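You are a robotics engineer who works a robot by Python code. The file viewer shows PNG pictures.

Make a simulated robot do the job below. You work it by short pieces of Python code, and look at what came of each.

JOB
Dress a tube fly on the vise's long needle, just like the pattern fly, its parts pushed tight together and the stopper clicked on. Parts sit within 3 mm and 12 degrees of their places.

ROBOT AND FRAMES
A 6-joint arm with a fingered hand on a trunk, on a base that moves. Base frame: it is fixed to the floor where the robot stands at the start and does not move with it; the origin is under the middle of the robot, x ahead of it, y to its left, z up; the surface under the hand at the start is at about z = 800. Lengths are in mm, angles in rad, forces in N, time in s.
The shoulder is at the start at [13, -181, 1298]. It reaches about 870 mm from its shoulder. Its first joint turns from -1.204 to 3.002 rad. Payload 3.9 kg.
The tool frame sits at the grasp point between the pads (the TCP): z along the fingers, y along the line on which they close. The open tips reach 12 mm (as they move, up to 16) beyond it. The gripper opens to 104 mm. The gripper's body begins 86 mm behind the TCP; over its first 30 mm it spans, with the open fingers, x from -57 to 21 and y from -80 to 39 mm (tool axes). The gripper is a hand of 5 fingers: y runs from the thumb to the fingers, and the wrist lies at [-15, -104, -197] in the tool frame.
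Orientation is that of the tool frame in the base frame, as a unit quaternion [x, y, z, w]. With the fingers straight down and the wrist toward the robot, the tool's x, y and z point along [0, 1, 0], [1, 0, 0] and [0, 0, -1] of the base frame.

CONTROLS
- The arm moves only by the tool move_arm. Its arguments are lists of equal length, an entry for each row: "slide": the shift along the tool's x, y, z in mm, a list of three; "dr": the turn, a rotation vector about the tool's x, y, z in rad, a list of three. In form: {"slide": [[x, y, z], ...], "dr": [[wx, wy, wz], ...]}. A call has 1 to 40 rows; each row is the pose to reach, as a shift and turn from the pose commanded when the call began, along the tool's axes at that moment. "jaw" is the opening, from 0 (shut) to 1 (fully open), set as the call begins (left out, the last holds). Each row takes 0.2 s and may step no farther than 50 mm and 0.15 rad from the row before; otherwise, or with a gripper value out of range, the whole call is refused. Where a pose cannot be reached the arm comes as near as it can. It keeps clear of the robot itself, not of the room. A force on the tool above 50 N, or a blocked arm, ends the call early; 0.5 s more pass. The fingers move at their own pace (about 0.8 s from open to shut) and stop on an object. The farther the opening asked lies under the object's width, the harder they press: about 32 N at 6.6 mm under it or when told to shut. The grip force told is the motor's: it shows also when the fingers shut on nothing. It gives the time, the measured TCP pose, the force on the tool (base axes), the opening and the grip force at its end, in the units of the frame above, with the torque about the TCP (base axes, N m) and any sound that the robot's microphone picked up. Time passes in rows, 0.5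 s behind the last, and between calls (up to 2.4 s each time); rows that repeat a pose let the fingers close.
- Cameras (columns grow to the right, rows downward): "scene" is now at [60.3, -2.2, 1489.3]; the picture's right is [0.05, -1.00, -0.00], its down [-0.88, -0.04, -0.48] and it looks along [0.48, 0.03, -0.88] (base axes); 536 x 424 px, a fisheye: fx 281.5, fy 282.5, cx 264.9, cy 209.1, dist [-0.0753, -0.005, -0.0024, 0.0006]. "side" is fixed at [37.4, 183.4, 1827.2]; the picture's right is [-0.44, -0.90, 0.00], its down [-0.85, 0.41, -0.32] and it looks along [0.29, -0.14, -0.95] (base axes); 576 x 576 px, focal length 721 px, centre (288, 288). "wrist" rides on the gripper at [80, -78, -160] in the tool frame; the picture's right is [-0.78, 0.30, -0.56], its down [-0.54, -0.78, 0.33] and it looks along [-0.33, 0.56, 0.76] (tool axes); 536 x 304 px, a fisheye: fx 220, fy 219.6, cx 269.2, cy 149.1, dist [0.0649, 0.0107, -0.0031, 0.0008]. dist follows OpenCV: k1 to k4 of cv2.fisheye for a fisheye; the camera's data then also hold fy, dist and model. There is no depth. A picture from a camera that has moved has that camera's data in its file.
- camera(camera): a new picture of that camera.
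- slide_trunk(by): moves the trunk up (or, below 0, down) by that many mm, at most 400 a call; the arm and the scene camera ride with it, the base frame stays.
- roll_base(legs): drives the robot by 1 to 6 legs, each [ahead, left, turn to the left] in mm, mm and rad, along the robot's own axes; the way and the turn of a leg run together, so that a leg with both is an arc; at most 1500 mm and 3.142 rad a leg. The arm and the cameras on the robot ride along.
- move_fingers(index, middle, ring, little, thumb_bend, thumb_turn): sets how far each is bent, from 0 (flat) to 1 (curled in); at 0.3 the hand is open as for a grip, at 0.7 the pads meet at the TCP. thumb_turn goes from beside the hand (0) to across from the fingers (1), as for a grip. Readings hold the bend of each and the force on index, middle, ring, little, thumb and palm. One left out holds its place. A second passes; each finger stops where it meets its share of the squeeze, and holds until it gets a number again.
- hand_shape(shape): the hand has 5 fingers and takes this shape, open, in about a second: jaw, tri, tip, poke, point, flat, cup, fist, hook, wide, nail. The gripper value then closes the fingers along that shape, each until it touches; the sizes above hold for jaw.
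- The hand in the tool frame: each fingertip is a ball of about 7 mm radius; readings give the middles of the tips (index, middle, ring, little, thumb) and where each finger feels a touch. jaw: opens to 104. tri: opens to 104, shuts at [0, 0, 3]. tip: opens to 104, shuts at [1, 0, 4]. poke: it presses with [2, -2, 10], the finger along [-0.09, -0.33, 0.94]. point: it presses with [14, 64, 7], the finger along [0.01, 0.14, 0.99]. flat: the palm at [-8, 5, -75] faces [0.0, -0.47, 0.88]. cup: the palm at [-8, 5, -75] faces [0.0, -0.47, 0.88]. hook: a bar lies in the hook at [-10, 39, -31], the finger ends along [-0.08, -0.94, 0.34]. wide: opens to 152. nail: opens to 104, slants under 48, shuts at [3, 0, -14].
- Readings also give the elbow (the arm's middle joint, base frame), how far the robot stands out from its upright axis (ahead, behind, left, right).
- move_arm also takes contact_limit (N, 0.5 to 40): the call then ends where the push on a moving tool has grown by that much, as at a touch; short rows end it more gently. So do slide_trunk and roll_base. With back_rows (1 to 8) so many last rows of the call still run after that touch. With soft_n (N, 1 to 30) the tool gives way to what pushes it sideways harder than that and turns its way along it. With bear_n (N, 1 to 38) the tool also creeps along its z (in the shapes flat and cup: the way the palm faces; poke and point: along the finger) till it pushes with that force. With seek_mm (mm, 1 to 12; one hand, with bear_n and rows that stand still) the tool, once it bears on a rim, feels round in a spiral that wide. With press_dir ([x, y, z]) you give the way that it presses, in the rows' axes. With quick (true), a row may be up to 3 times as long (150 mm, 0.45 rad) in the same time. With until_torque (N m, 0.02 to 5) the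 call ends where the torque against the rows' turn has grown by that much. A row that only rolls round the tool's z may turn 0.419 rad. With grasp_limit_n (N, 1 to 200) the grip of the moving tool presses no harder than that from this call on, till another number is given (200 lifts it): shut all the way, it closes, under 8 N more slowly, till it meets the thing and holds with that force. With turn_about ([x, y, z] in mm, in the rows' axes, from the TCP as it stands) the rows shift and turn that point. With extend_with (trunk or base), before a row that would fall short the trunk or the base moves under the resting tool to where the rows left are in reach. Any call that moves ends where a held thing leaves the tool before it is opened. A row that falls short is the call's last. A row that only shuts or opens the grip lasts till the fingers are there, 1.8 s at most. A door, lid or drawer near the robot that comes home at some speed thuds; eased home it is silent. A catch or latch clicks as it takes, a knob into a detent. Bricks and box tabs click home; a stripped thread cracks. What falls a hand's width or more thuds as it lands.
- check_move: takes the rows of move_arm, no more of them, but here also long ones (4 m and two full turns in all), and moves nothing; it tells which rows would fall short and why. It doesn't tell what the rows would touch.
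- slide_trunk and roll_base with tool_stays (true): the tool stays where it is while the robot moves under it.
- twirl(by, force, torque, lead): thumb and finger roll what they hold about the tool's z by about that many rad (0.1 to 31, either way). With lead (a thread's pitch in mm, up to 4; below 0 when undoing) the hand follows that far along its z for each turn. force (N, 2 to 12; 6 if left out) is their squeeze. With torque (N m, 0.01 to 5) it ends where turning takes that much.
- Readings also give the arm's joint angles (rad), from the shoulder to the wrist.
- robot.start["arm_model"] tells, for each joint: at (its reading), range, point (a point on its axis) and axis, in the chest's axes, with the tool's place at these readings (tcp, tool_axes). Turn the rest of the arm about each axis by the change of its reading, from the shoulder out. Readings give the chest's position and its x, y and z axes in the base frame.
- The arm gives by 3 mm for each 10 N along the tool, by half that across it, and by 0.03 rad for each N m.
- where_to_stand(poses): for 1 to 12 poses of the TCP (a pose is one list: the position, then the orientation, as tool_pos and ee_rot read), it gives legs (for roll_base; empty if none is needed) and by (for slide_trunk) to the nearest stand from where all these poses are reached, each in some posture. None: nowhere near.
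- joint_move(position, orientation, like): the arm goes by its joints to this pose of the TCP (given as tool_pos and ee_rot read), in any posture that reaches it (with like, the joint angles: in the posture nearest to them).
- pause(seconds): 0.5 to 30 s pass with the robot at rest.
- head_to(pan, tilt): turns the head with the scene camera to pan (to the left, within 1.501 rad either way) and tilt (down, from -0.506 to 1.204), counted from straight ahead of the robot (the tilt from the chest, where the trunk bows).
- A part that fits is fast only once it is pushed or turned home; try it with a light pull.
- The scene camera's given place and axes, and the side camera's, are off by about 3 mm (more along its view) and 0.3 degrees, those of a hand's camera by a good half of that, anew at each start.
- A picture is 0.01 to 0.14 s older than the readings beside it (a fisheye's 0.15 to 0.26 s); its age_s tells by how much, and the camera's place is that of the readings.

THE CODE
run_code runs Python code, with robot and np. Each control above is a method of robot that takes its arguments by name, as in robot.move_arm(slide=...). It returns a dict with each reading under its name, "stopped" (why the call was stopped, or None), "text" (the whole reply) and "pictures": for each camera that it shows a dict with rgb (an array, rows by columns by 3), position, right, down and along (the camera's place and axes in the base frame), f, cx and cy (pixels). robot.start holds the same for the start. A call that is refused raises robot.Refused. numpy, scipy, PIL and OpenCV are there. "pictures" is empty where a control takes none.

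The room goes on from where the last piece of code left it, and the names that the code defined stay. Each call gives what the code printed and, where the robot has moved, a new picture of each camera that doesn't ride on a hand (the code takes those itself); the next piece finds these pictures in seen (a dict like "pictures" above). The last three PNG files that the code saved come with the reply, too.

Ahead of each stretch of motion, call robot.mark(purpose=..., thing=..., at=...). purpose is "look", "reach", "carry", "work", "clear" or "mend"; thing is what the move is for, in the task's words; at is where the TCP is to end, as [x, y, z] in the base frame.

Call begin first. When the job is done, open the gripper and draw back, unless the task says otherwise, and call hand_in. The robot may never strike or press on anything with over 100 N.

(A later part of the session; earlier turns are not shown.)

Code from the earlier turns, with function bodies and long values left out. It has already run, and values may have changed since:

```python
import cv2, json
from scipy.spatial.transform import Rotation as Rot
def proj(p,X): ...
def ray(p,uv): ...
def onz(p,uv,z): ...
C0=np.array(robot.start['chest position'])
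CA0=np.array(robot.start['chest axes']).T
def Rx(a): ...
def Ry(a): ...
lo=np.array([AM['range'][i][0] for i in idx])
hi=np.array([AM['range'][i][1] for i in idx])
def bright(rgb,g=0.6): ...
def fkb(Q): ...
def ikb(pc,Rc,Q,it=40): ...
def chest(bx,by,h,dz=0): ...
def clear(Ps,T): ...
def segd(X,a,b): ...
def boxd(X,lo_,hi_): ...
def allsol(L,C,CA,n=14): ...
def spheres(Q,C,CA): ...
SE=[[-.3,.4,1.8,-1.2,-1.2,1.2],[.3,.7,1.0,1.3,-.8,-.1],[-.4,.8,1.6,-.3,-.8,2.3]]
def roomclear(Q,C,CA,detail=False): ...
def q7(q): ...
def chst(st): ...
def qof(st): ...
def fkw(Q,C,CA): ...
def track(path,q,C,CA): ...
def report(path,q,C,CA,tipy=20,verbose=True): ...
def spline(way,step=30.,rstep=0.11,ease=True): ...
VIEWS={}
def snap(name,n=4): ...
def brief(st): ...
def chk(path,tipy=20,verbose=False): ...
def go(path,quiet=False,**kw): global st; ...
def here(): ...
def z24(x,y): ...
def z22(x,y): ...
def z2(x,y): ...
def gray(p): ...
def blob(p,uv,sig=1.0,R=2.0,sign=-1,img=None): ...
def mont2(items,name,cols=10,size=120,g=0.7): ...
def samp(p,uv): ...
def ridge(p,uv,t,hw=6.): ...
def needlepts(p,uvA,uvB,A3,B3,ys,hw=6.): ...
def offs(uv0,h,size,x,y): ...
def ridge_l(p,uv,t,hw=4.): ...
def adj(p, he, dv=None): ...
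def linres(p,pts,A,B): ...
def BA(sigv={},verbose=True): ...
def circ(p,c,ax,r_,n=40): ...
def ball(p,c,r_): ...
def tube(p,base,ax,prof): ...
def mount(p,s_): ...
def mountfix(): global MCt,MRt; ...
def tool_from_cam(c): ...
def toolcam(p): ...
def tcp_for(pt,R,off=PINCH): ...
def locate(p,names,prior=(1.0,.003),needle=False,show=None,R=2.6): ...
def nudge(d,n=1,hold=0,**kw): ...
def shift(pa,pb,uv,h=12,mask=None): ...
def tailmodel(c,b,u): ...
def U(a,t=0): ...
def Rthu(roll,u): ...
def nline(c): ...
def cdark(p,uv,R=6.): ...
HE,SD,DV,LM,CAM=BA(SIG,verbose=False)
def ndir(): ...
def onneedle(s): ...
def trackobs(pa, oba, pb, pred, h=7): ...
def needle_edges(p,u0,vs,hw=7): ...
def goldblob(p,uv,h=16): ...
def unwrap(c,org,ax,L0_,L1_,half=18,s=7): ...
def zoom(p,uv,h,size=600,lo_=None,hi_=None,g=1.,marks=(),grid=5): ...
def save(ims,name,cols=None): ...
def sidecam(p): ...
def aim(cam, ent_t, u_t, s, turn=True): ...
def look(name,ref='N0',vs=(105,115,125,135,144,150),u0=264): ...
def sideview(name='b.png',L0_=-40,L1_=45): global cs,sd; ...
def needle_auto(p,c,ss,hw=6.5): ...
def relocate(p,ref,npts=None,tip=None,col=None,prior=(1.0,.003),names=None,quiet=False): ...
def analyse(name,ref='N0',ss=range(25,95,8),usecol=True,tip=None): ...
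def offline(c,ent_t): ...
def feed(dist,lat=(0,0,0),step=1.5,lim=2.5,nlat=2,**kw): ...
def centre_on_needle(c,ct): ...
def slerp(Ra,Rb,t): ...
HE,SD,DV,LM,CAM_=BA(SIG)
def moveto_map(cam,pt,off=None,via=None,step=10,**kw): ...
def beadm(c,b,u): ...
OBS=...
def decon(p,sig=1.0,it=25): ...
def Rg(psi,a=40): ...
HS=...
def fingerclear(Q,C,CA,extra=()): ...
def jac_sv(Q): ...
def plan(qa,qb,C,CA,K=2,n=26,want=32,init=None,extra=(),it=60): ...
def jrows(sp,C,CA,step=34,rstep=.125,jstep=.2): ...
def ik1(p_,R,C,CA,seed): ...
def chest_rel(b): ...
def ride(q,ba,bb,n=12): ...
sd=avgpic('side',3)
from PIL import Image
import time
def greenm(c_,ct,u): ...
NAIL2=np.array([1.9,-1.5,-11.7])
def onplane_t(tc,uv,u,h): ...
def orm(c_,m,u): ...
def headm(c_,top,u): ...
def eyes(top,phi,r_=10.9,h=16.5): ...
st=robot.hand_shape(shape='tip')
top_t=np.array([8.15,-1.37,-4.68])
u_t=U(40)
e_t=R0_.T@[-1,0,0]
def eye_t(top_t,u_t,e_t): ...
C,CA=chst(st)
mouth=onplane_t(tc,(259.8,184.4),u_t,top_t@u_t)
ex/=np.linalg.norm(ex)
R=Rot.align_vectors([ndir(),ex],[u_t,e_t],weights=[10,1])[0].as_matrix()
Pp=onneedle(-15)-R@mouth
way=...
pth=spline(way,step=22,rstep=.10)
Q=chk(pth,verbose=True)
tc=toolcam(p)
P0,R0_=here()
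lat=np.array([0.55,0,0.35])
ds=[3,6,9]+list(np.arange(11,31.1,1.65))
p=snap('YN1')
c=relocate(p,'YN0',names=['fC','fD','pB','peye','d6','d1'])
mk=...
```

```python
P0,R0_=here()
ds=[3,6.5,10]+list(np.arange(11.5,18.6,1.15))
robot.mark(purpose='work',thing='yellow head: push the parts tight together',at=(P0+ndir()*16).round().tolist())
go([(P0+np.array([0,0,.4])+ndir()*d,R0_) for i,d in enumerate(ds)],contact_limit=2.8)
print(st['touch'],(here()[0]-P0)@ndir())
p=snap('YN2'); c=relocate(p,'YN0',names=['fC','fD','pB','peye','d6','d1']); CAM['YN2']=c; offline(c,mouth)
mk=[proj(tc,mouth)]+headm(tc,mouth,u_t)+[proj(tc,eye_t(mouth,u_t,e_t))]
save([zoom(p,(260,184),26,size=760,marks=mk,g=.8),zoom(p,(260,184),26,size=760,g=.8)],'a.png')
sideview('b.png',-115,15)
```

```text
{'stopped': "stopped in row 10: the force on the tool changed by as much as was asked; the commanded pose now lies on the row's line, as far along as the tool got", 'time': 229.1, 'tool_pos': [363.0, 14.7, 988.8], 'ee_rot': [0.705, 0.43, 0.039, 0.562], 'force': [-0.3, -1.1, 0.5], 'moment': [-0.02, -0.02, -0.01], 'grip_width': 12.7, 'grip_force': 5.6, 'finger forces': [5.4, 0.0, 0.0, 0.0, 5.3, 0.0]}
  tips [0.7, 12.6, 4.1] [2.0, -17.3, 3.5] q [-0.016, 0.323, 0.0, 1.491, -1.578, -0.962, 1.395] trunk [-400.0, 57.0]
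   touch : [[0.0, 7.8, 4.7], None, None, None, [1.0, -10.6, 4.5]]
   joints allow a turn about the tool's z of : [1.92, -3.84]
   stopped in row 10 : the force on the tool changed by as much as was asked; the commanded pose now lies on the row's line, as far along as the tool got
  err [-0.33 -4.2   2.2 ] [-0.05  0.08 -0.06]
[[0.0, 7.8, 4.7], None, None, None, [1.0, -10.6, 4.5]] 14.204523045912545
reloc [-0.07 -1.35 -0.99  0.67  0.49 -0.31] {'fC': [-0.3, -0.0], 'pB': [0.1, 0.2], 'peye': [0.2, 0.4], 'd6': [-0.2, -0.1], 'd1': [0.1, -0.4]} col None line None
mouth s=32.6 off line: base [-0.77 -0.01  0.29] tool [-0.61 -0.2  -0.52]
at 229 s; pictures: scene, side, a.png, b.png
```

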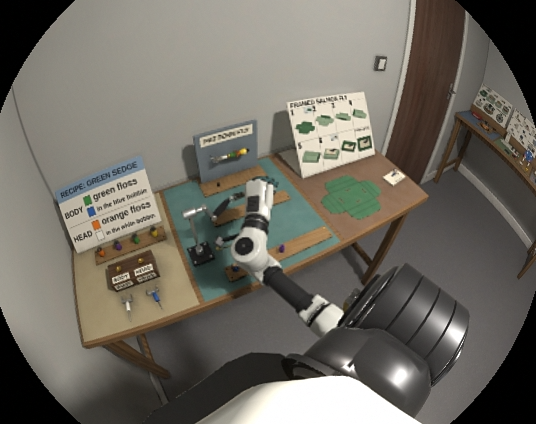

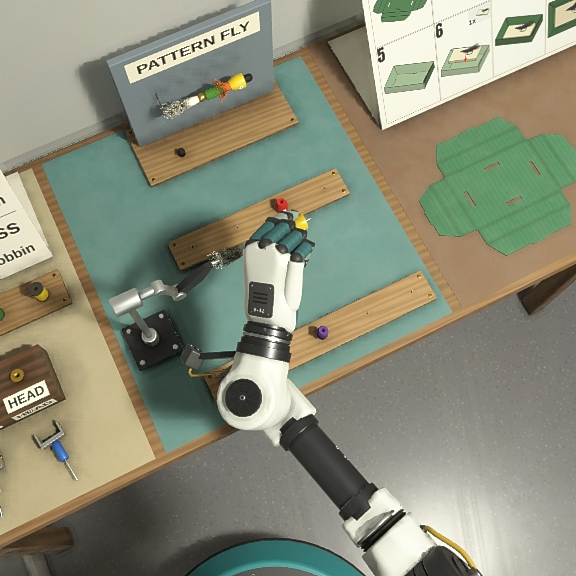

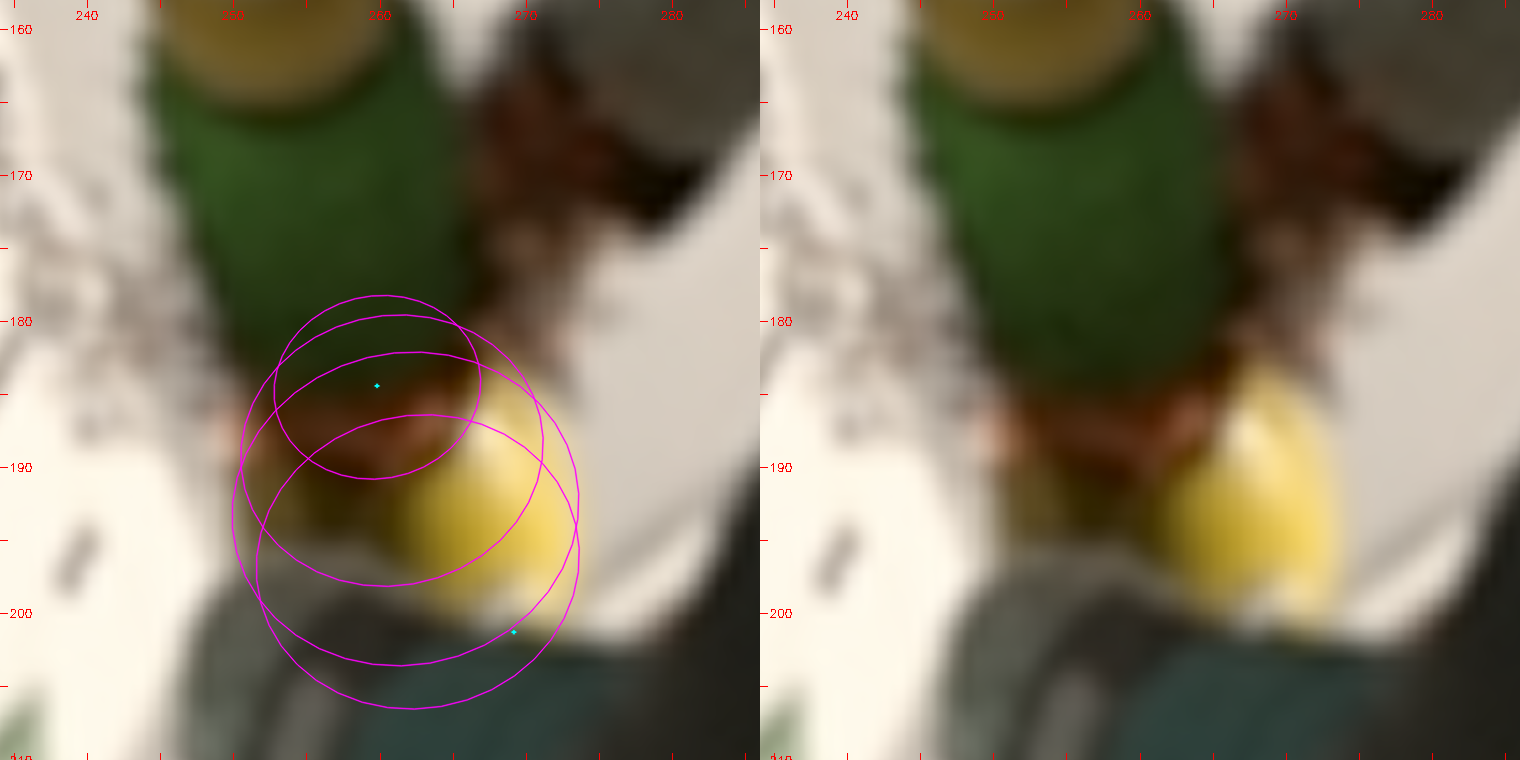

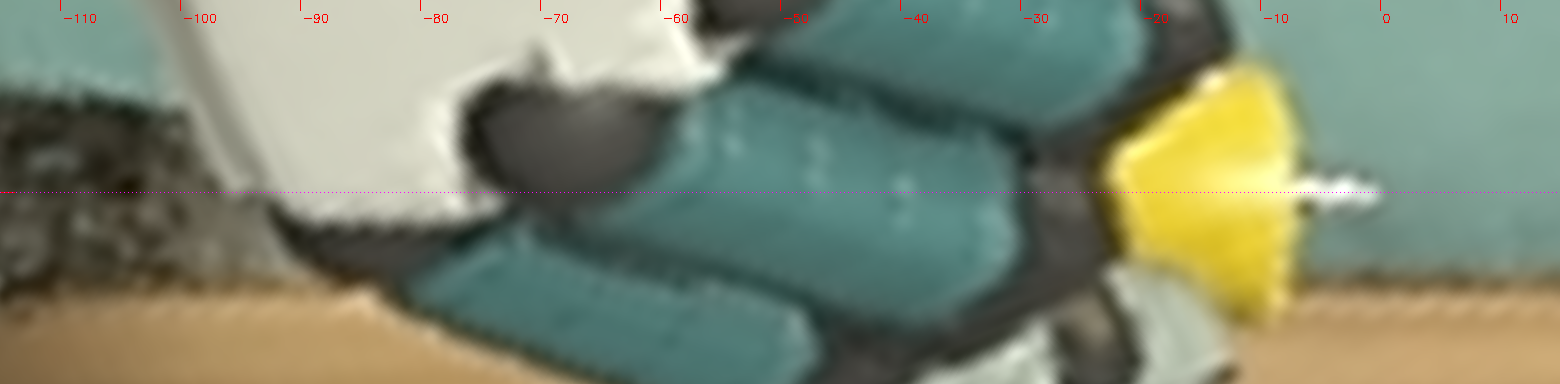

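```python
sb=np.array([624,86,807.6])
ims=[]; names=[]
for k,v in VIEWS.items():
    if k in CAM:
        cc=CAM[k]; uv=proj(cc,sb+[0,0,6]); d=sb-cc['position']
        if 15<uv[0]<520 and 10<uv[1]<(294 if k not in('side','S0') else 420) and d@cc['along']>0.2*np.linalg.norm(d): names.append((round(np.linalg.norm(d)),k))
print(sorted(names))
def stm(c_,b,u=(0,0,1)):
    u=np.array(u,float); return [circ(c_,b,u,5.8),circ(c_,b+u*8,u,5.5),proj(c_,b+u*13)]
for k in ['T2','T3','GN0','GN3','YN2','Y0','ON3','side']:
    cc=CAM[k]; pp=VIEWS[k]; uv=proj(cc,sb+[0,0,6]); h=18*cc['f']/np.linalg.norm(sb-cc['position'])
    ims.append(zoom(pp,uv,h,size=380,grid=0,marks=stm(cc,sb)))
save(ims,'a.png',4)
print(SE,C0,CA0)
```

```text
[(270, 'GR1'), (290, 'GR0'), (341, 'T4b'), (342, 'T3'), (344, 'ON1'), (348, 'ON2'), (352, 'B0'), (354, 'N1'), (355, 'B1'), (355, 'N1b'), (355, 'ON3'), (356, 'N2'), (358, 'B2'), (359, 'N3'), (359, 'N4'), (360, 'N5'), (361, 'N6'), (365, 'N8'), (366, 'N7'), (370, 'GN0'), (371, 'GN1'), (372, 'YN0'), (376, 'GN2'), (377, 'YN1'), (381, 'T2'), (383, 'YN2'), (393, 'GN3'), (454, 'T1'), (463, 'G4'), (464, 'G2'), (465, 'G1'), (465, 'G5'), (466, 'G3'), (478, 'G0'), (485, 'Y1'), (486, 'Y2'), (493, 'Y3'), (503, 'Y0'), (506, 'T0'), (606, 'S0'), (1179, 'side')]
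[[-0.3, 0.4, 1.8, -1.2, -1.2, 1.2], [0.3, 0.7, 1.0, 1.3, -0.8, -0.1], [-0.4, 0.8, 1.6, -0.3, -0.8, 2.3]] [ -28.    -4.5 1297. ] [[ 1.    0.    0.01]
 [ 0.    1.   -0.  ]
 [-0.01  0.    1.  ]]
at 229 s; pictures: a.png
```

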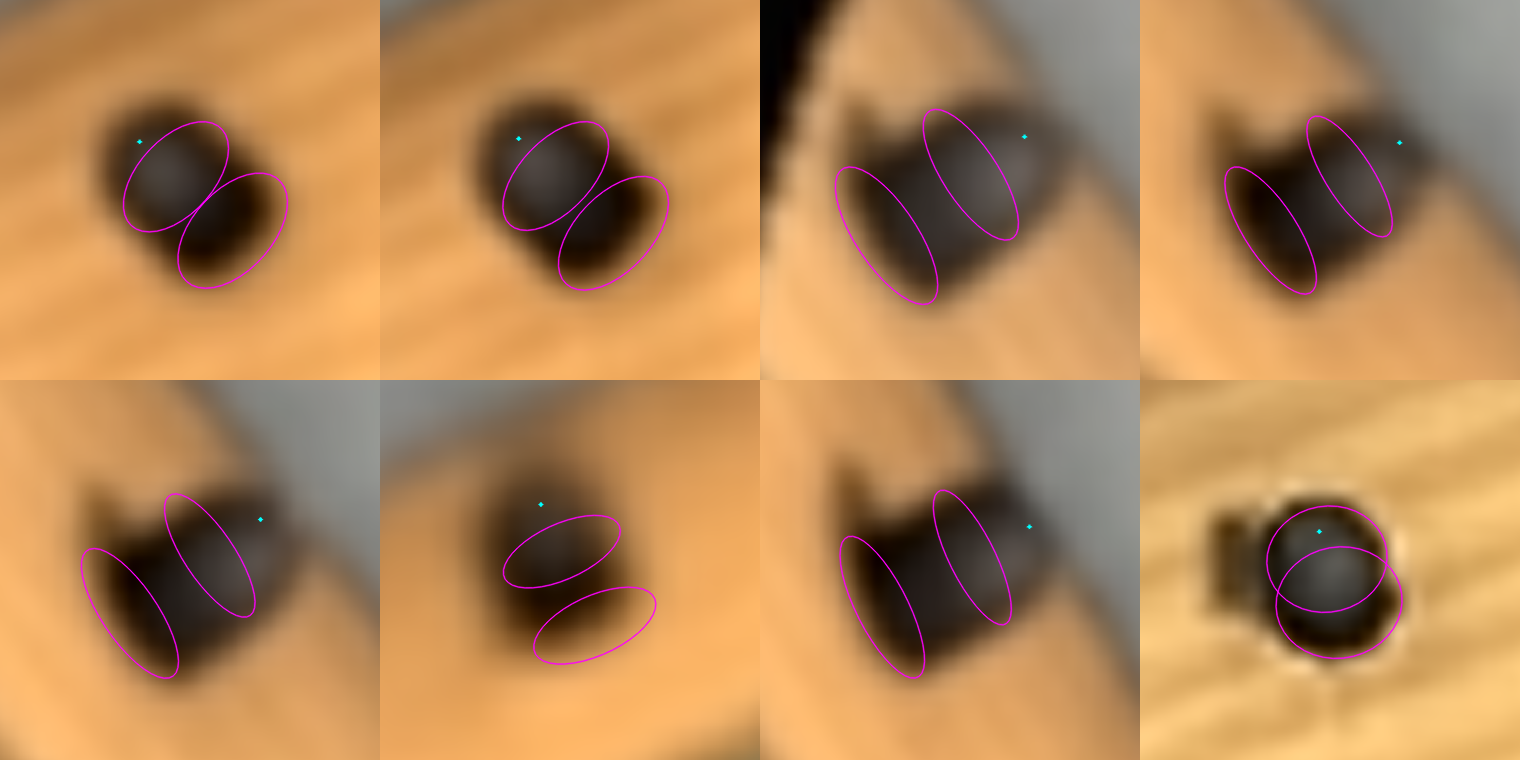

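```python
OBS0=list(OBS)
OBS=OBS0+[((629,-45,924.4),(629,105,924.4),12)]
OBS_g=OBS+[(tuple(onneedle(9)),tuple(onneedle(130)),12)]
sb=np.array([624,86.3,807.6]); spt=sb+[0,0,5.2]
def Rst(roll,a=32):  # stopper's dome toward -y; roll about the needle
    return Ry(roll)@Rx(90)@Rg(0,a)
print(Rst(0)@U(32))
def mouth_s(a): return NAIL2-U(a)*5.2
import itertools
GL=[(psi,a) for psi in range(-180,180,15) for a in (32,)]
TL=[(r_,a) for r_ in range(-180,180,20) for a in (32,)]
Lg=[(tcp_for(spt,Rg(psi,a),NAIL2),Rg(psi,a)) for psi,a in GL]
Lt=[(tcp_for(onneedle(5),Rst(r_,a),mouth_s(a)),Rst(r_,a)) for r_,a in TL]
rng=np.random.default_rng(0)
OBS=OBS_g
t0=time.time(); RES=[]
for bx,by,h in itertools.product((-140,-70,0),(-200,-80,40,160,280),(-10,15,40,65)):
    C_,CA_=chest(bx,by,h,0)
    sg,Qg=allsol(Lg,C_,CA_,n=8); stt,Qt=allsol(Lt,C_,CA_,n=8)
    RES.append((bx,by,h,sg,Qg,stt,Qt))
    if time.time()-t0>100: break
print(len(RES),time.time()-t0)
for bx,by,h,sg,Qg,stt,Qt in RES:
    i=sg.argmax(); j=stt.argmax()
    if sg[i]>.6: print(bx,by,h,'grasp %.2f'%sg[i],GL[i][0],Qg[i],'| thread %.2f'%stt[j],TL[j][0],Qt[j])
```

```text
[ 0. -1.  0.]
60 15.34226393699646
-140 280 65 grasp 0.73 -90 [-0.26  1.12  0.89 -2.68  1.13 -0.49] | thread 0.49 0 [-1.02  0.65  1.01  0.96  1.83  2.23]
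-70 -200 65 grasp 0.64 -60 [ 0.73  0.38  0.64  2.59  1.23 -0.85] | thread 1.02 20 [-0.56  0.23  2.11  1.31  0.54  1.04]
-70 280 65 grasp 1.13 -90 [-0.61  1.24  1.25 -2.56  1.2  -0.16] | thread 0.01 0 [-1.15  0.56  1.19  0.87  1.86  2.1 ]
0 -200 65 grasp 0.64 -60 [ 0.49  0.32  1.07  2.6   1.46 -0.87] | thread 0.62 -100 [-0.23  0.51  1.34 -0.38  1.52  0.84]
0 160 40 grasp 0.60 -60 [-0.01  0.29  1.47 -0.51 -1.15  2.13] | thread 0.93 0 [-0.92  0.85  1.48 -2.44 -1.44 -1.06]
0 280 65 grasp 1.13 -90 [-0.84  1.33  1.51 -2.53  1.26  0.13] | thread -0.25 0 [-1.21  0.42  1.28  0.73  1.9   2.03]
at 229 s; pictures: none, as the robot has not moved
```

```python
SE2=[[-0.3,0.4,1.8,-1.2,-1.2,1.2],[0.3,0.7,1.0,1.3,-0.8,-0.1],[-0.4,0.8,1.6,-0.3,-0.8,2.3],[-0.6,1.2,1.3,.5,-1.2,2.6],[-0.9,0.85,1.5,-2.4,-1.4,-1.0],[-0.6,1.24,1.25,-2.56,1.2,-0.16],[-0.56,0.23,2.11,1.31,0.54,1.04],[0,.5,1.4,2.4,1.2,-.9],[-.3,.5,1.4,0,1.3,1.]]
def ssol(L,C,CA,seeds=SE2):
    n=len(seeds)
    pc=np.repeat([CA.T@(np.array(p_)-C) for p_,_ in L],n,0); Rc=np.repeat([CA.T@R for _,R in L],n,0)
    Q,e,J=ikb(pc,Rc,np.tile(np.array(seeds,float),(len(L),1)),it=22)
    T,Rt,Ps,As=fkb(Q)
    m=np.minimum(Q-lo,hi-Q).min(1); cl=clear(Ps,T); sv=np.linalg.svd(J,compute_uv=False)[:,-1]; rc=roomclear(Q,C,CA)
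    D=np.c_[m/.25,cl/30,sv/30,rc/22]; s=np.where(e<1,D.min(1),-9)
    out=[]
    for sgn in (-1,1):
        s2=np.where(Q[:,4]*sgn>0,s,-9).reshape(len(L),n); b=s2.argmax(1); ar=np.arange(len(L))
        out.append((s2.max(1),Q.reshape(len(L),n,6)[ar,b],D.reshape(len(L),n,4)[ar,b]))
    return out
GL=[(psi,a) for psi in range(-105,1,15) for a in (24,32,42)]
TL=[(r_,32) for r_ in range(-120,121,20)]
Lg=[(tcp_for(spt,Rg(psi,a),NAIL2),Rg(psi,a)) for psi,a in GL]
Lt=[(tcp_for(onneedle(5),Rst(r_,a),mouth_s(a)),Rst(r_,a)) for r_,a in TL]
t0=time.time(); RES=[]
for bx,by,h,dz in itertools.product((-130,-65,0),(-120,0,80,160,240,320),(0,20,40,60),(0,55)):
    C_,CA_=chest(bx,by,h,dz); RES.append(((bx,by,h,dz),ssol(Lg,C_,CA_),ssol(Lt,C_,CA_)))
print(time.time()-t0)
for br in (0,1):
    print('branch',br)
    for b,g,t in sorted(RES,key=lambda r:-min(r[1][br][0].max(),r[2][br][0].max()+.3))[:12]:
        i=g[br][0].argmax(); j=t[br][0].argmax()
        print(b,'grasp',GL[i],g[br][1][i],g[br][2][i],'| thread',TL[j][0],t[br][1][j],t[br][2][j])
```

```text
34.23520803451538
branch 0
(0, 160, 40, 0) grasp (-75, 42) [ 0.04  0.21  1.35 -0.74 -1.19  2.51] [1.98 1.77 2.9  1.02] | thread 0 [-0.92  0.85  1.48 -2.44 -1.44 -1.06] [0.93 6.51 2.93 1.02]
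(0, 240, 40, 0) grasp (-75, 42) [-0.12  0.39  1.45 -0.58 -1.15  2.56] [1.78 3.27 2.91 0.96] | thread 0 [-0.99  0.91  1.28 -2.37 -1.65 -0.93] [0.63 6.85 2.8  1.02]
(0, 0, 60, 0) grasp (-60, 42) [-0.06  0.31  1.42 -0.65 -1.25  2.58] [1.69 2.59 3.02 0.9 ] | thread 0 [-0.92  0.58  1.65 -2.36 -1.32 -1.39] [0.94 4.1  3.39 0.79]
(-130, 0, 60, 0) grasp (-60, 42) [ 0.26  0.45  0.91 -0.56 -0.98  2.56] [1.76 3.76 2.33 0.9 ] | thread 0 [-0.76  0.82  1.41 -2.17 -1.31 -1.22] [1.55 6.34 2.76 1.02]
(0, 80, 40, 0) grasp (-60, 42) [ 0.08  0.12  1.33 -0.8  -1.    2.33] [2.09 0.99 2.53 0.9 ] | thread 0 [-0.79  0.72  1.61 -2.55 -1.21 -1.13] [1.25 5.58 3.   1.02]
(-65, 240, 40, 0) grasp (-60, 42) [-0.04  0.51  1.27 -0.45 -0.83  2.39] [2.45 4.21 2.32 0.9 ] | thread 0 [-0.85  0.96  1.16 -2.36 -1.59 -0.82] [1.2  7.11 2.46 1.02]
(-65, 160, 40, 0) grasp (-60, 42) [ 0.11  0.34  1.21 -0.59 -0.89  2.33] [2.67 2.87 2.38 0.9 ] | thread 0 [-0.78  0.9   1.36 -2.42 -1.39 -0.96] [1.47 6.83 2.64 1.02]
(-65, 80, 40, 0) grasp (-60, 42) [ 0.26  0.19  1.08 -0.76 -0.92  2.35] [2.37 1.59 2.32 0.9 ] | thread 0 [-0.66  0.79  1.5  -2.52 -1.17 -1.04] [1.37 6.17 2.75 1.02]
(-130, 240, 40, 0) grasp (-60, 42) [ 0.2   0.51  0.95 -0.45 -0.68  2.32] [2.73 4.2  1.91 0.9 ] | thread 0 [-0.66  0.97  0.99 -2.43 -1.53 -0.67] [1.75 7.18 2.1  0.92]
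(0, 240, 20, 0) grasp (-60, 42) [ 0.13  0.12  1.28 -0.66 -0.74  2.03] [2.1  1.01 2.   0.9 ] | thread 20 [-0.84  1.08  1.54 -2.53 -1.13 -0.62] [1.27 7.67 2.14 1.02]
(-130, 160, 40, 0) grasp (-60, 42) [ 0.33  0.37  0.88 -0.61 -0.74  2.34] [2.66 3.11 1.92 0.9 ] | thread 0 [-0.61  0.92  1.21 -2.46 -1.34 -0.82] [1.59 6.94 2.36 1.02]
(-130, 80, 40, 0) grasp (-60, 42) [ 0.49  0.24  0.7  -0.8  -0.76  2.43] [2.31 2.37 1.73 0.9 ] | thread 0 [-0.5   0.82  1.35 -2.56 -1.14 -0.91] [1.21 6.36 2.51 1.02]
branch 1
(-65, 320, 20, 55) grasp (-90, 32) [ 0.68  0.31  0.58  2.52  0.98 -0.9 ] [1.35 3.4  1.07 1.09] | thread 20 [-0.43  0.68  1.06  0.05  1.26  2.79] [0.84 5.48 1.69 1.02]
(0, -120, 60, 55) grasp (-75, 24) [ 0.61  0.29  0.73  2.63  1.47 -0.74] [0.93 3.09 1.53 0.87] | thread -100 [-0.21  0.48  1.1  -0.46  1.79  0.79] [0.85 3.96 2.38 0.69]
(-65, 240, 20, 55) grasp (-75, 24) [ 0.67  0.23  0.65  2.59  0.99 -1.22] [1.1  2.92 1.42 0.87] | thread 20 [-0.46  0.58  1.3  -0.01  1.04  2.73] [1.1  4.76 2.07 1.02]
(-65, 160, 20, 55) grasp (-75, 32) [ 0.71  0.09  0.58  2.36  0.94 -0.97] [1.96 2.29 0.97 0.85] | thread 20 [-0.42  0.43  1.43 -0.17  0.88  2.73] [1.1  3.56 2.48 1.02]
(-65, -120, 60, 0) grasp (-75, 24) [ 0.78  0.38  0.58  2.65  1.43 -0.83] [0.85 4.13 1.03 0.78] | thread 0 [-0.59  0.23  1.85  0.54  0.8   1.57] [2.27 1.92 2.18 1.02]
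(0, 0, 40, 55) grasp (-90, 32) [ 0.66  0.08  0.67  2.37  1.42 -0.57] [1.91 1.98 1.14 0.78] | thread 40 [-0.81  0.07  1.99 -0.01  0.33  2.49] [1.38 0.89 2.09 1.02]
(-130, 0, 60, 55) grasp (-75, 42) [ 0.6   0.51  0.5   2.55  1.02 -0.5 ] [1.26 4.49 0.78 0.79] | thread 0 [-0.63  0.47  1.48  0.65  1.17  1.81] [2.1  3.91 2.18 1.02]
(0, 0, 60, 55) grasp (-105, 42) [ 0.48  0.36  0.8   2.6   1.67 -0.19] [1.05 3.25 1.64 0.75] | thread 0 [-0.8   0.19  1.64  0.39  1.19  1.75] [1.42 1.82 2.92 1.02]
(-65, 80, 40, 55) grasp (-75, 24) [ 0.58  0.31  0.78  2.63  1.24 -1.  ] [0.91 3.1  1.82 0.71] | thread 20 [-0.71  0.42  1.71  0.38  0.79  2.19] [1.75 3.5  2.02 1.02]
(0, 240, 0, 55) grasp (-75, 24) [ 0.65 -0.1   0.73  2.36  0.96 -1.32] [1.21 1.1  1.49 0.69] | thread 60 [-0.45  0.67  1.61 -0.91  0.72 -2.32] [2.72 5.4  2.7  1.02]
(0, 320, 0, 55) grasp (-90, 32) [ 0.66 -0.01  0.68  2.3   0.97 -1.01] [1.55 1.51 1.28 0.66] | thread 60 [-0.45  0.82  1.45 -0.65  0.84 -2.48] [2.09 6.34 2.2  1.02]
(0, 160, 0, 55) grasp (-75, 32) [ 0.67 -0.24  0.62  2.12  0.89 -1.03] [0.66 0.94 0.94 0.74] | thread 60 [-0.42  0.48  1.72 -1.25  0.69 -2.12] [2.93 3.98 2.19 1.02]
at 229 s; pictures: none, as the robot has not moved
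```

```python
import matplotlib
```

```text
Traceback (most recent call last):
  File "code147", line 1, in <module>
    import matplotlib
ModuleNotFoundError: No module named 'matplotlib'
at 229 s; pictures: none, as the robot has not moved
```

```python
def sketch(items,name,S=.62):
    ims=[]
    for Qs,C_,CA_ in items:
        top=np.full((560,500,3),255,np.uint8); sid=np.full((330,500,3),255,np.uint8)
        ft=lambda X:(int(250-(X[1]-60)*S),int(560-(X[0]+170)*S)); fs=lambda X:(int(250-(X[1]-60)*S),int(330-(X[2]-790)*S))
        cv2.rectangle(top,ft([195,700]),ft([720,-700]),(200,170,120),1); cv2.rectangle(top,ft([655,150]),ft([720,-90]),(90,90,160),2); cv2.rectangle(top,ft([530,-222]),ft([720,-620]),(90,90,160),2);cv2.rectangle(top,ft([520,330]),ft([720,700]),(90,90,160),2)
        for a,b,r_ in OBS:
            cv2.line(top,ft(a),ft(b),(0,140,0),max(1,int(2*r_*S))); cv2.line(sid,fs(a),fs(b),(0,140,0),max(1,int(2*r_*S)))
        for q,col in zip(Qs,[(220,0,0),(0,0,220),(200,120,0),(120,0,160)]):
            X,rad=spheres(np.array(q)[None],C_,CA_)
            for x,r_ in zip(X[0],rad): cv2.circle(top,ft(x),int(r_*S),col,1); cv2.circle(sid,fs(x),int(r_*S),col,1)
        cv2.circle(top,ft(C_),6,(0,0,0),-1)
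        ims.append(np.vstack([top,sid]))
    save(ims,name)
def pick(b,gi,br=0):
    for bb,g,t in RES:
        if bb==b: 
            i=GL.index(gi); j=t[br][0].argmax(); return [g[0][1][i],t[br][1][j]],*chest(*b)
its=[pick((-65,160,40,0),(-60,42)),pick((-130,0,60,0),(-60,42)),pick((-65,240,40,0),(-60,42),1)]
sketch(its,'a.png')
for Qs,C_,CA_ in its:
    for q in Qs: print(q,roomclear(np.array(q)[None],C_,CA_,detail=True).round()[0])
```

```text
[ 0.11  0.34  1.21 -0.59 -0.89  2.33] [182. 122.  60.  40.  31.  38.  38.  41.  49.  32.  63.  71.  92.  71.  50.  39.  42.  24.  31.  20.  54.]
[-0.78  0.9   1.36 -2.42 -1.39 -0.96] [302. 284. 203. 172. 137.  94.  42.  25.  25.  23.  51. 167. 148.  83.  61.  41.  49.  37.  23.  38.  49.]
[ 0.26  0.45  0.91 -0.56 -0.98  2.56] [187. 104.  35.  20.  20.  36.  42.  41.  51.  32.  63.  71.  92.  71.  50.  39.  42.  24.  31.  20.  54.]
[-0.76  0.82  1.41 -2.17 -1.31 -1.22] [325. 260. 184. 154. 120.  78.  27.  25.  30.  23.  51. 167. 148.  83.  61.  41.  49.  37.  23.  38.  49.]
[-0.04  0.51  1.27 -0.45 -0.83  2.39] [188. 125.  57.  35.  25.  36.  39.  41.  50.  32.  63.  71.  92.  71.  50.  39.  42.  24.  31.  20.  54.]
[-0.89  0.76  1.45  0.61  1.44  2.09] [300. 290. 200. 162. 120.  73.  18.  24.  32.  23.  51. 167. 148.  83.  61.  41.  49.  37.  23.  38.  49.]
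at 229 s; pictures: a.png
```

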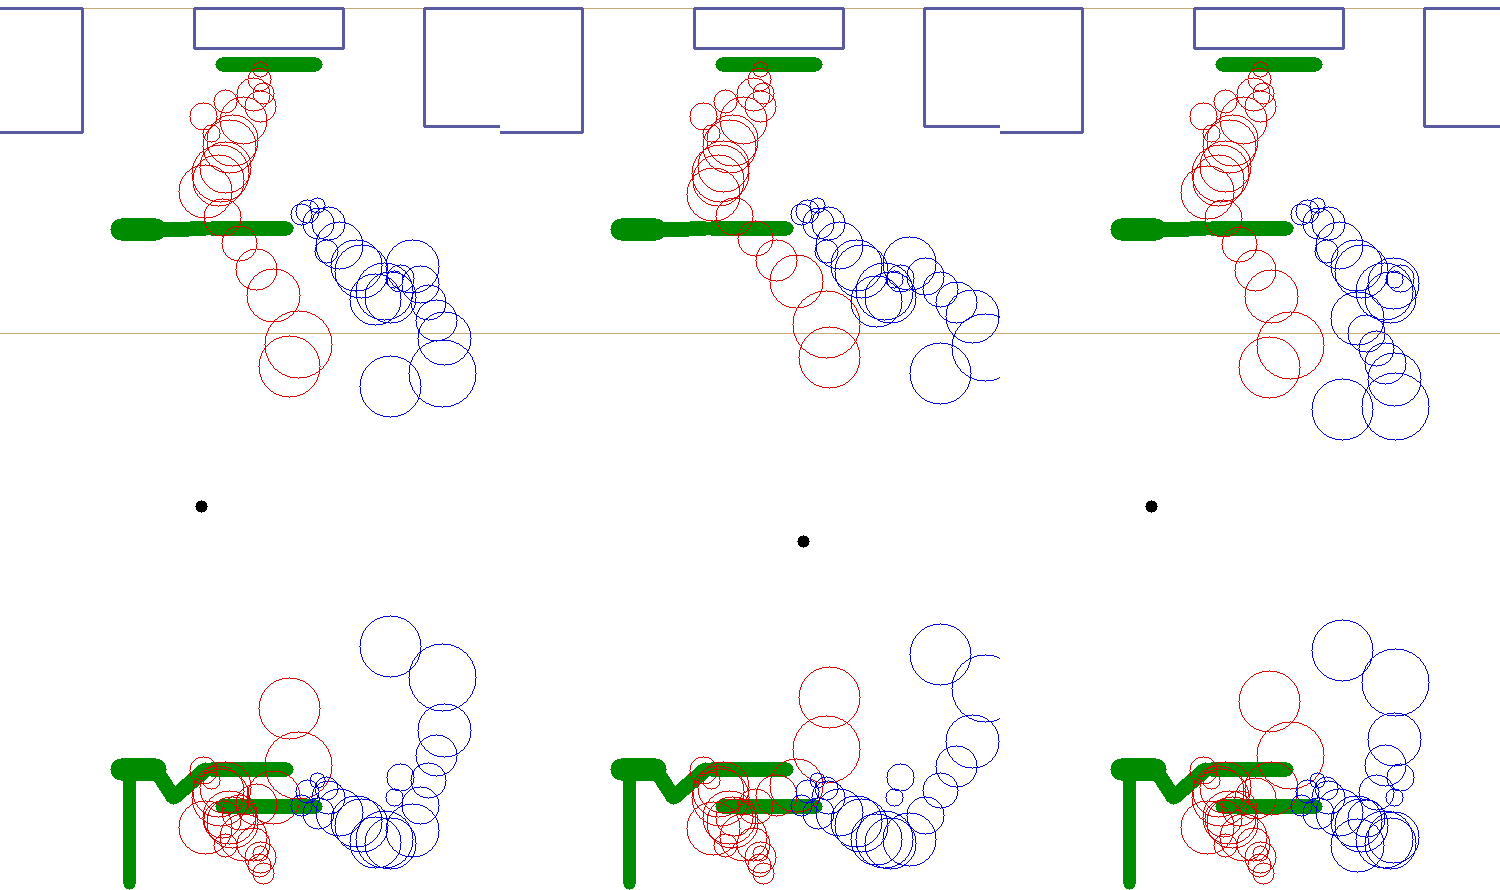

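```python
cs=sidecam(sd); P,R=tool_from_cam(CAM['YN2'])
# card corners in the side picture and in the wrist picture Y0
im1=zoom(cs,(205,95),110,size=880,grid=10)
uv=proj(cs,P+R@[-15,10,-25])
mk=[]
for x_ in (-10,-27,-42):
    mk.append(proj(cs,np.array([P+R@[x_,y_,z_] for y_,z_ in [(30,-65),(30,-25),(0,-25),(0,-50)]])))
im2=zoom(cs,uv,45,size=880,grid=5,marks=mk)
save([im1,im2],'a.png')
Image.fromarray(bright(VIEWS['GR0']['rgb'],.8)).resize((1608,912),Image.BICUBIC).save('c.png')
```

```text
at 229 s; pictures: a.png, c.png
```

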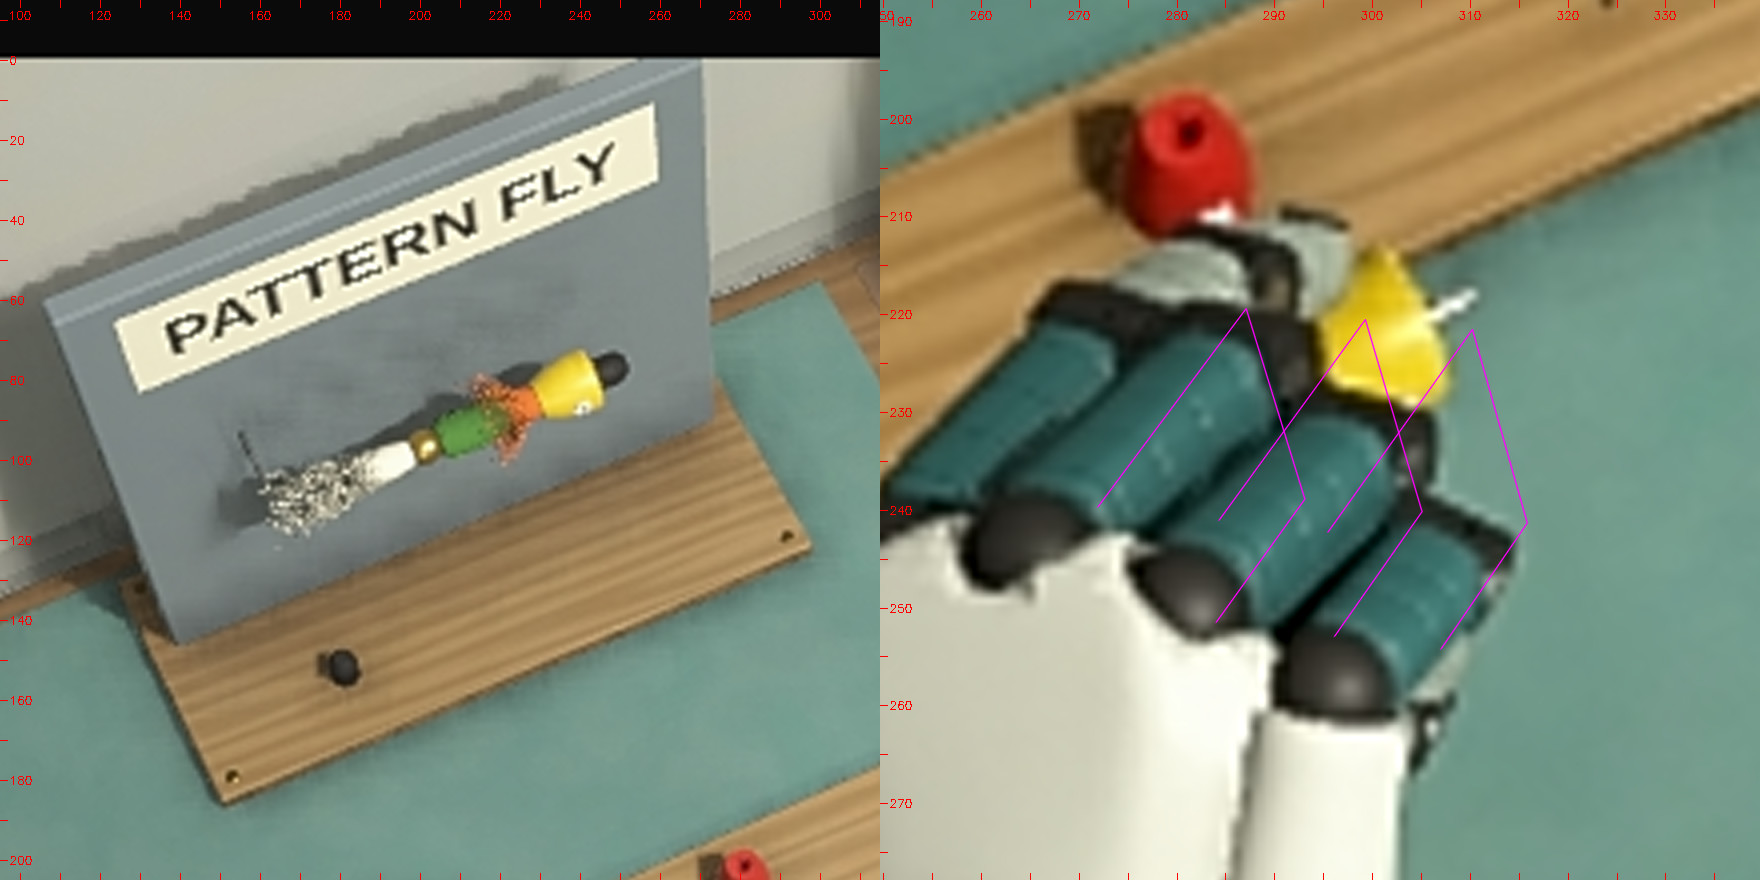

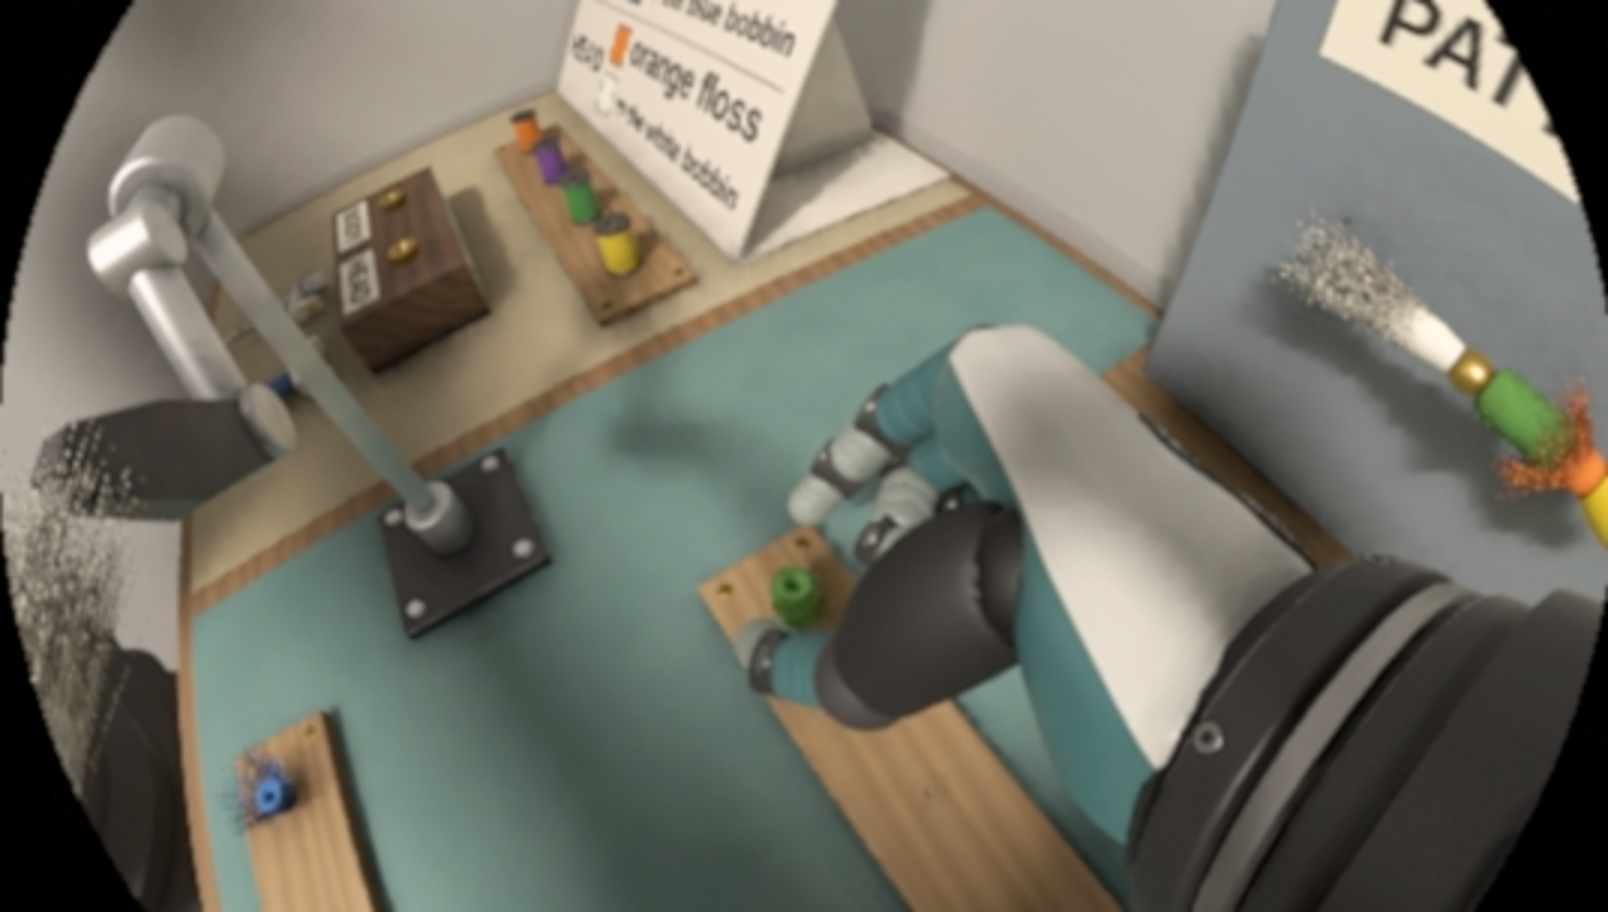

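```python
print('card bottom',onz(cs,(139,146),807.6),onz(cs,(273,90),807.6))
print('base corners',onz(cs,(151,185),807.6),onz(cs,(298,122),807.6))
def onx(c_,uv,x): d=ray(c_,uv); d=np.array(d[1] if isinstance(d,tuple) else d); o=c_['position']; return o+d*(x-o[0])/d[0]
for x_ in (660,670,680): print(x_,onx(cs,(108,66),x_),onx(cs,(270,5),x_))
def in_tool_x(c_,uv,x):
    d=ray(c_,uv); d=R.T@np.array(d[1] if isinstance(d,tuple) else d); o=R.T@(c_['position']-P); return o+d*(x-o[0])/d[0]
for nm,uv,x_ in (('mid',(285.5,226),-10),('ring',(298.5,235.5),-26.5),('little',(307.5,244),-41),('midMCP',(265,243),-10),('ringMCP',(282,248),-26.5),('litMCP',(296,256),-41)):
    X=in_tool_x(cs,uv,x_); print(nm,X,[round(float(X@U(a)),1) for a in (26,32,37,42)])
```

```text
card bottom [666.22 142.15 807.6 ] [666.74 -95.35 807.6 ]
base corners [593.84 151.33 807.6 ] [ 594.73 -105.76  807.6 ]
660 [ 660.    142.9  1024.55] [ 660.    -91.96 1018.4 ]
670 [ 670.    142.23 1011.68] [ 670.    -96.39 1005.43]
680 [680.   141.57 998.81] [ 680.   -100.83  992.46]
mid [-10.    25.17 -31.92] [24.3, 21.8, 19.5, 17.0]
ring [-26.5   14.51 -34.5 ] [19.4, 15.2, 11.6, 7.9]
little [-41.     8.92 -41.74] [19.5, 13.7, 8.7, 3.6]
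midMCP [-10.    36.03 -78.98] [66.6, 61.7, 57.1, 52.0]
ringMCP [-26.5   25.48 -72.47] [53.5, 47.4, 41.9, 36.1]
litMCP [-41.   13.7 -70.4] [45.3, 38.0, 31.5, 24.9]
at 229 s; pictures: none, as the robot has not moved
```

```python
def roomclear(Q,C,CA,detail=False):
    X,rad=spheres(Q,C,CA)
    d=np.min([segd(X,a,b)-r for a,b,r in OBS],0)
    d=np.minimum(d,boxd(X,[666,-96,800],[720,143,1016]))
    d=np.minimum(d,boxd(X,[530,-620,800],[720,-222,1065]))
    d=np.minimum(d,boxd(X,[520,330,800],[720,700,1040]))
    d=np.minimum(d,730-X[...,0])
    dt=boxd(X,[195,-700,700],[720,720,800])+np.r_[np.zeros(11),np.full(len(HS),25)]
    d=np.minimum(d,dt)-rad
    return d if detail else d.min(1)
OBS=OBS0+[((629,-45,924.4),(629,112,924.4),11),(tuple(onneedle(9)),tuple(onneedle(22)),11),(tuple(onneedle(22)),tuple(onneedle(105)),8),((468.7,-16,808),(468.7,-16,824),10),((260.5,20.2,808),(260.5,20.2,828),8)]
def handclear(P_,R_):
    X=np.array([P_+R_@h[:3] for h in HS]); d=np.min([segd(X,a,b)-r for a,b,r in OBS],0); d=np.minimum(d,boxd(X,[666,-96,800],[720,143,1016]))
    return (d-HS[:,3]).min()
for a in (14,20,26,31): print(a,[(psi,int(handclear(tcp_for(spt,Rg(psi,a),NAIL2),Rg(psi,a)))) for psi in range(-150,16,15)])
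GL=[(psi,a) for psi in range(-120,-14,15) for a in (24,30)]
Lg=[(tcp_for(spt,Rg(psi,a),NAIL2),Rg(psi,a)) for psi,a in GL]
t0=time.time(); RES=[]
for bx,by,h,dz in itertools.product((-130,-65,0),(-240,-120,0,100,200,300,400),(0,20,40,60,80),(-110,-50,0,55)):
    C_,CA_=chest(bx,by,h,dz); RES.append(((bx,by,h,dz),ssol(Lg,C_,CA_)))
print(time.time()-t0)
for br in (0,1):
    print('branch',br)
    for b,g in sorted(RES,key=lambda r:-r[1][br][0].max())[:16]:
        i=g[br][0].argmax(); print(b,'grasp',GL[i],g[br][1][i],g[br][2][i])
```

```text
14 [(-150, -23), (-135, -23), (-120, -23), (-105, -11), (-90, 0), (-75, 5), (-60, 8), (-45, 5), (-30, -1), (-15, -6), (0, -12), (15, -22)]
20 [(-150, -23), (-135, -23), (-120, -20), (-105, -6), (-90, 8), (-75, 16), (-60, 14), (-45, 8), (-30, 0), (-15, -4), (0, -9), (15, -20)]
26 [(-150, -23), (-135, -23), (-120, -11), (-105, 3), (-90, 21), (-75, 24), (-60, 20), (-45, 11), (-30, 3), (-15, -3), (0, -8), (15, -16)]
31 [(-150, -23), (-135, -14), (-120, -1), (-105, 16), (-90, 30), (-75, 30), (-60, 24), (-45, 14), (-30, 4), (-15, -2), (0, -8), (15, -12)]
40.8240704536438
branch 0
(-130, 0, 60, -110) grasp (-75, 30) [ 0.46  0.5   1.09 -0.36 -1.57  2.3 ] [1.74 4.26 2.64 1.14]
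(0, -120, 80, -50) grasp (-60, 30) [-0.08  0.6   1.57 -0.17 -1.71  2.6 ] [1.18 4.92 2.63 1.09]
(-65, -120, 80, -110) grasp (-60, 30) [-0.04  0.83  1.55  0.05 -1.72  2.58] [1.15 6.4  1.95 1.09]
(0, 0, 60, -110) grasp (-60, 30) [ 0.03  0.45  1.76 -0.36 -1.72  2.21] [1.16 3.72 2.83 1.09]
(-65, 0, 60, -110) grasp (-60, 30) [ 0.14  0.54  1.56 -0.27 -1.6   2.2 ] [1.61 4.43 2.9  1.09]
(0, -120, 60, -110) grasp (-60, 30) [ 0.37  0.17  1.39 -0.64 -1.63  2.14] [1.49 1.54 3.49 1.09]
(-65, -120, 60, -110) grasp (-60, 30) [ 0.5   0.27  1.17 -0.56 -1.52  2.15] [1.95 2.61 3.1  1.08]
(0, 200, 40, -110) grasp (-60, 30) [-0.09  0.55  1.86 -0.23 -1.49  2.05] [2.09 4.5  2.56 1.08]
(0, 200, 40, -50) grasp (-60, 30) [-0.09  0.45  1.68 -0.32 -1.31  2.08] [2.78 3.78 3.13 1.08]
(0, 100, 40, -50) grasp (-60, 30) [ 0.13  0.18  1.53 -0.57 -1.33  1.98] [2.31 1.46 3.27 1.08]
(-65, 200, 40, -110) grasp (-60, 30) [ 0.1   0.56  1.61 -0.19 -1.39  1.97] [2.49 4.57 2.98 1.08]
(-65, 100, 40, -50) grasp (-60, 30) [ 0.3   0.24  1.29 -0.51 -1.24  1.98] [2.58 2.05 3.16 1.08]
(-130, 200, 40, -110) grasp (-60, 30) [ 0.32  0.54  1.31 -0.2  -1.25  1.88] [3.03 4.44 3.16 1.08]
(-65, 0, 40, -110) grasp (-60, 30) [ 0.51  0.06  1.2  -0.68 -1.36  1.93] [1.86 1.2  3.2  1.08]
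(-130, 100, 40, -110) grasp (-60, 30) [ 0.51  0.31  1.14 -0.44 -1.26  1.88] [2.85 2.95 3.09 1.08]
(0, -240, 80, -110) grasp (-60, 30) [ 0.38  0.43  1.28 -0.41 -1.76  2.38] [1.   3.64 2.98 1.09]
branch 1
(0, 100, 80, 0) grasp (-75, 30) [-0.81  1.31  1.59 -2.52  1.34  0.13] [1.35 8.42 1.56 1.32]
(-130, 300, 80, 55) grasp (-75, 30) [-0.77  1.07  0.74 -2.46  0.62 -0.41] [1.54 7.63 1.5  1.32]
(-65, 100, 80, 0) grasp (-75, 30) [-0.72  1.29  1.36 -2.49  1.22 -0.07] [1.49 8.39 1.68 1.32]
(-130, 100, 80, 0) grasp (-75, 30) [-0.51  1.21  1.08 -2.53  1.13 -0.35] [1.34 8.17 1.92 1.32]
(-130, 300, 60, -50) grasp (-75, 30) [-0.64  1.41  1.16 -2.44  0.93 -0.47] [1.67 8.6  1.32 1.32]
(-130, 400, 60, 0) grasp (-75, 30) [-0.58  1.22  0.84 -2.48  0.65 -0.68] [1.52 8.19 1.56 1.32]
(0, 200, 80, 55) grasp (-90, 30) [-0.8   1.11  1.35 -2.53  1.25  0.13] [1.34 7.81 2.28 1.29]
(-130, 200, 80, 0) grasp (-90, 30) [-0.7   1.25  0.94 -2.28  1.07 -0.25] [1.8  8.28 1.63 1.29]
(-65, 200, 80, 55) grasp (-90, 30) [-0.65  1.1   1.08 -2.5   1.15 -0.09] [1.44 7.76 2.28 1.29]
(-130, 100, 80, -50) grasp (-90, 30) [-0.5   1.32  1.06 -2.32  1.34 -0.25] [2.16 8.45 1.32 1.29]
(-65, 400, 60, 0) grasp (-90, 30) [-0.8   1.31  1.12 -2.43  0.92 -0.24] [1.42 8.43 1.7  1.29]
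(-130, 200, 80, 55) grasp (-90, 30) [-0.38  1.05  0.71 -2.56  1.04 -0.39] [1.21 7.54 1.82 1.29]
(0, 0, 80, -50) grasp (-75, 30) [-0.46  1.24  1.62 -2.56  1.64 -0.07] [1.21 8.26 1.63 1.32]
(-130, 200, 60, -110) grasp (-75, 30) [-0.36  1.41  1.34 -2.49  1.27 -0.54] [1.47 8.61 1.2  1.32]
(-130, 400, 60, -50) grasp (-90, 30) [-0.7   1.39  0.92 -2.25  0.89 -0.5 ] [1.8  8.57 1.2  1.29]
(-65, 0, 80, -50) grasp (-75, 30) [-0.38  1.24  1.4  -2.57  1.52 -0.24] [1.17 8.25 1.72 1.32]
at 229 s; pictures: none, as the robot has not moved
```

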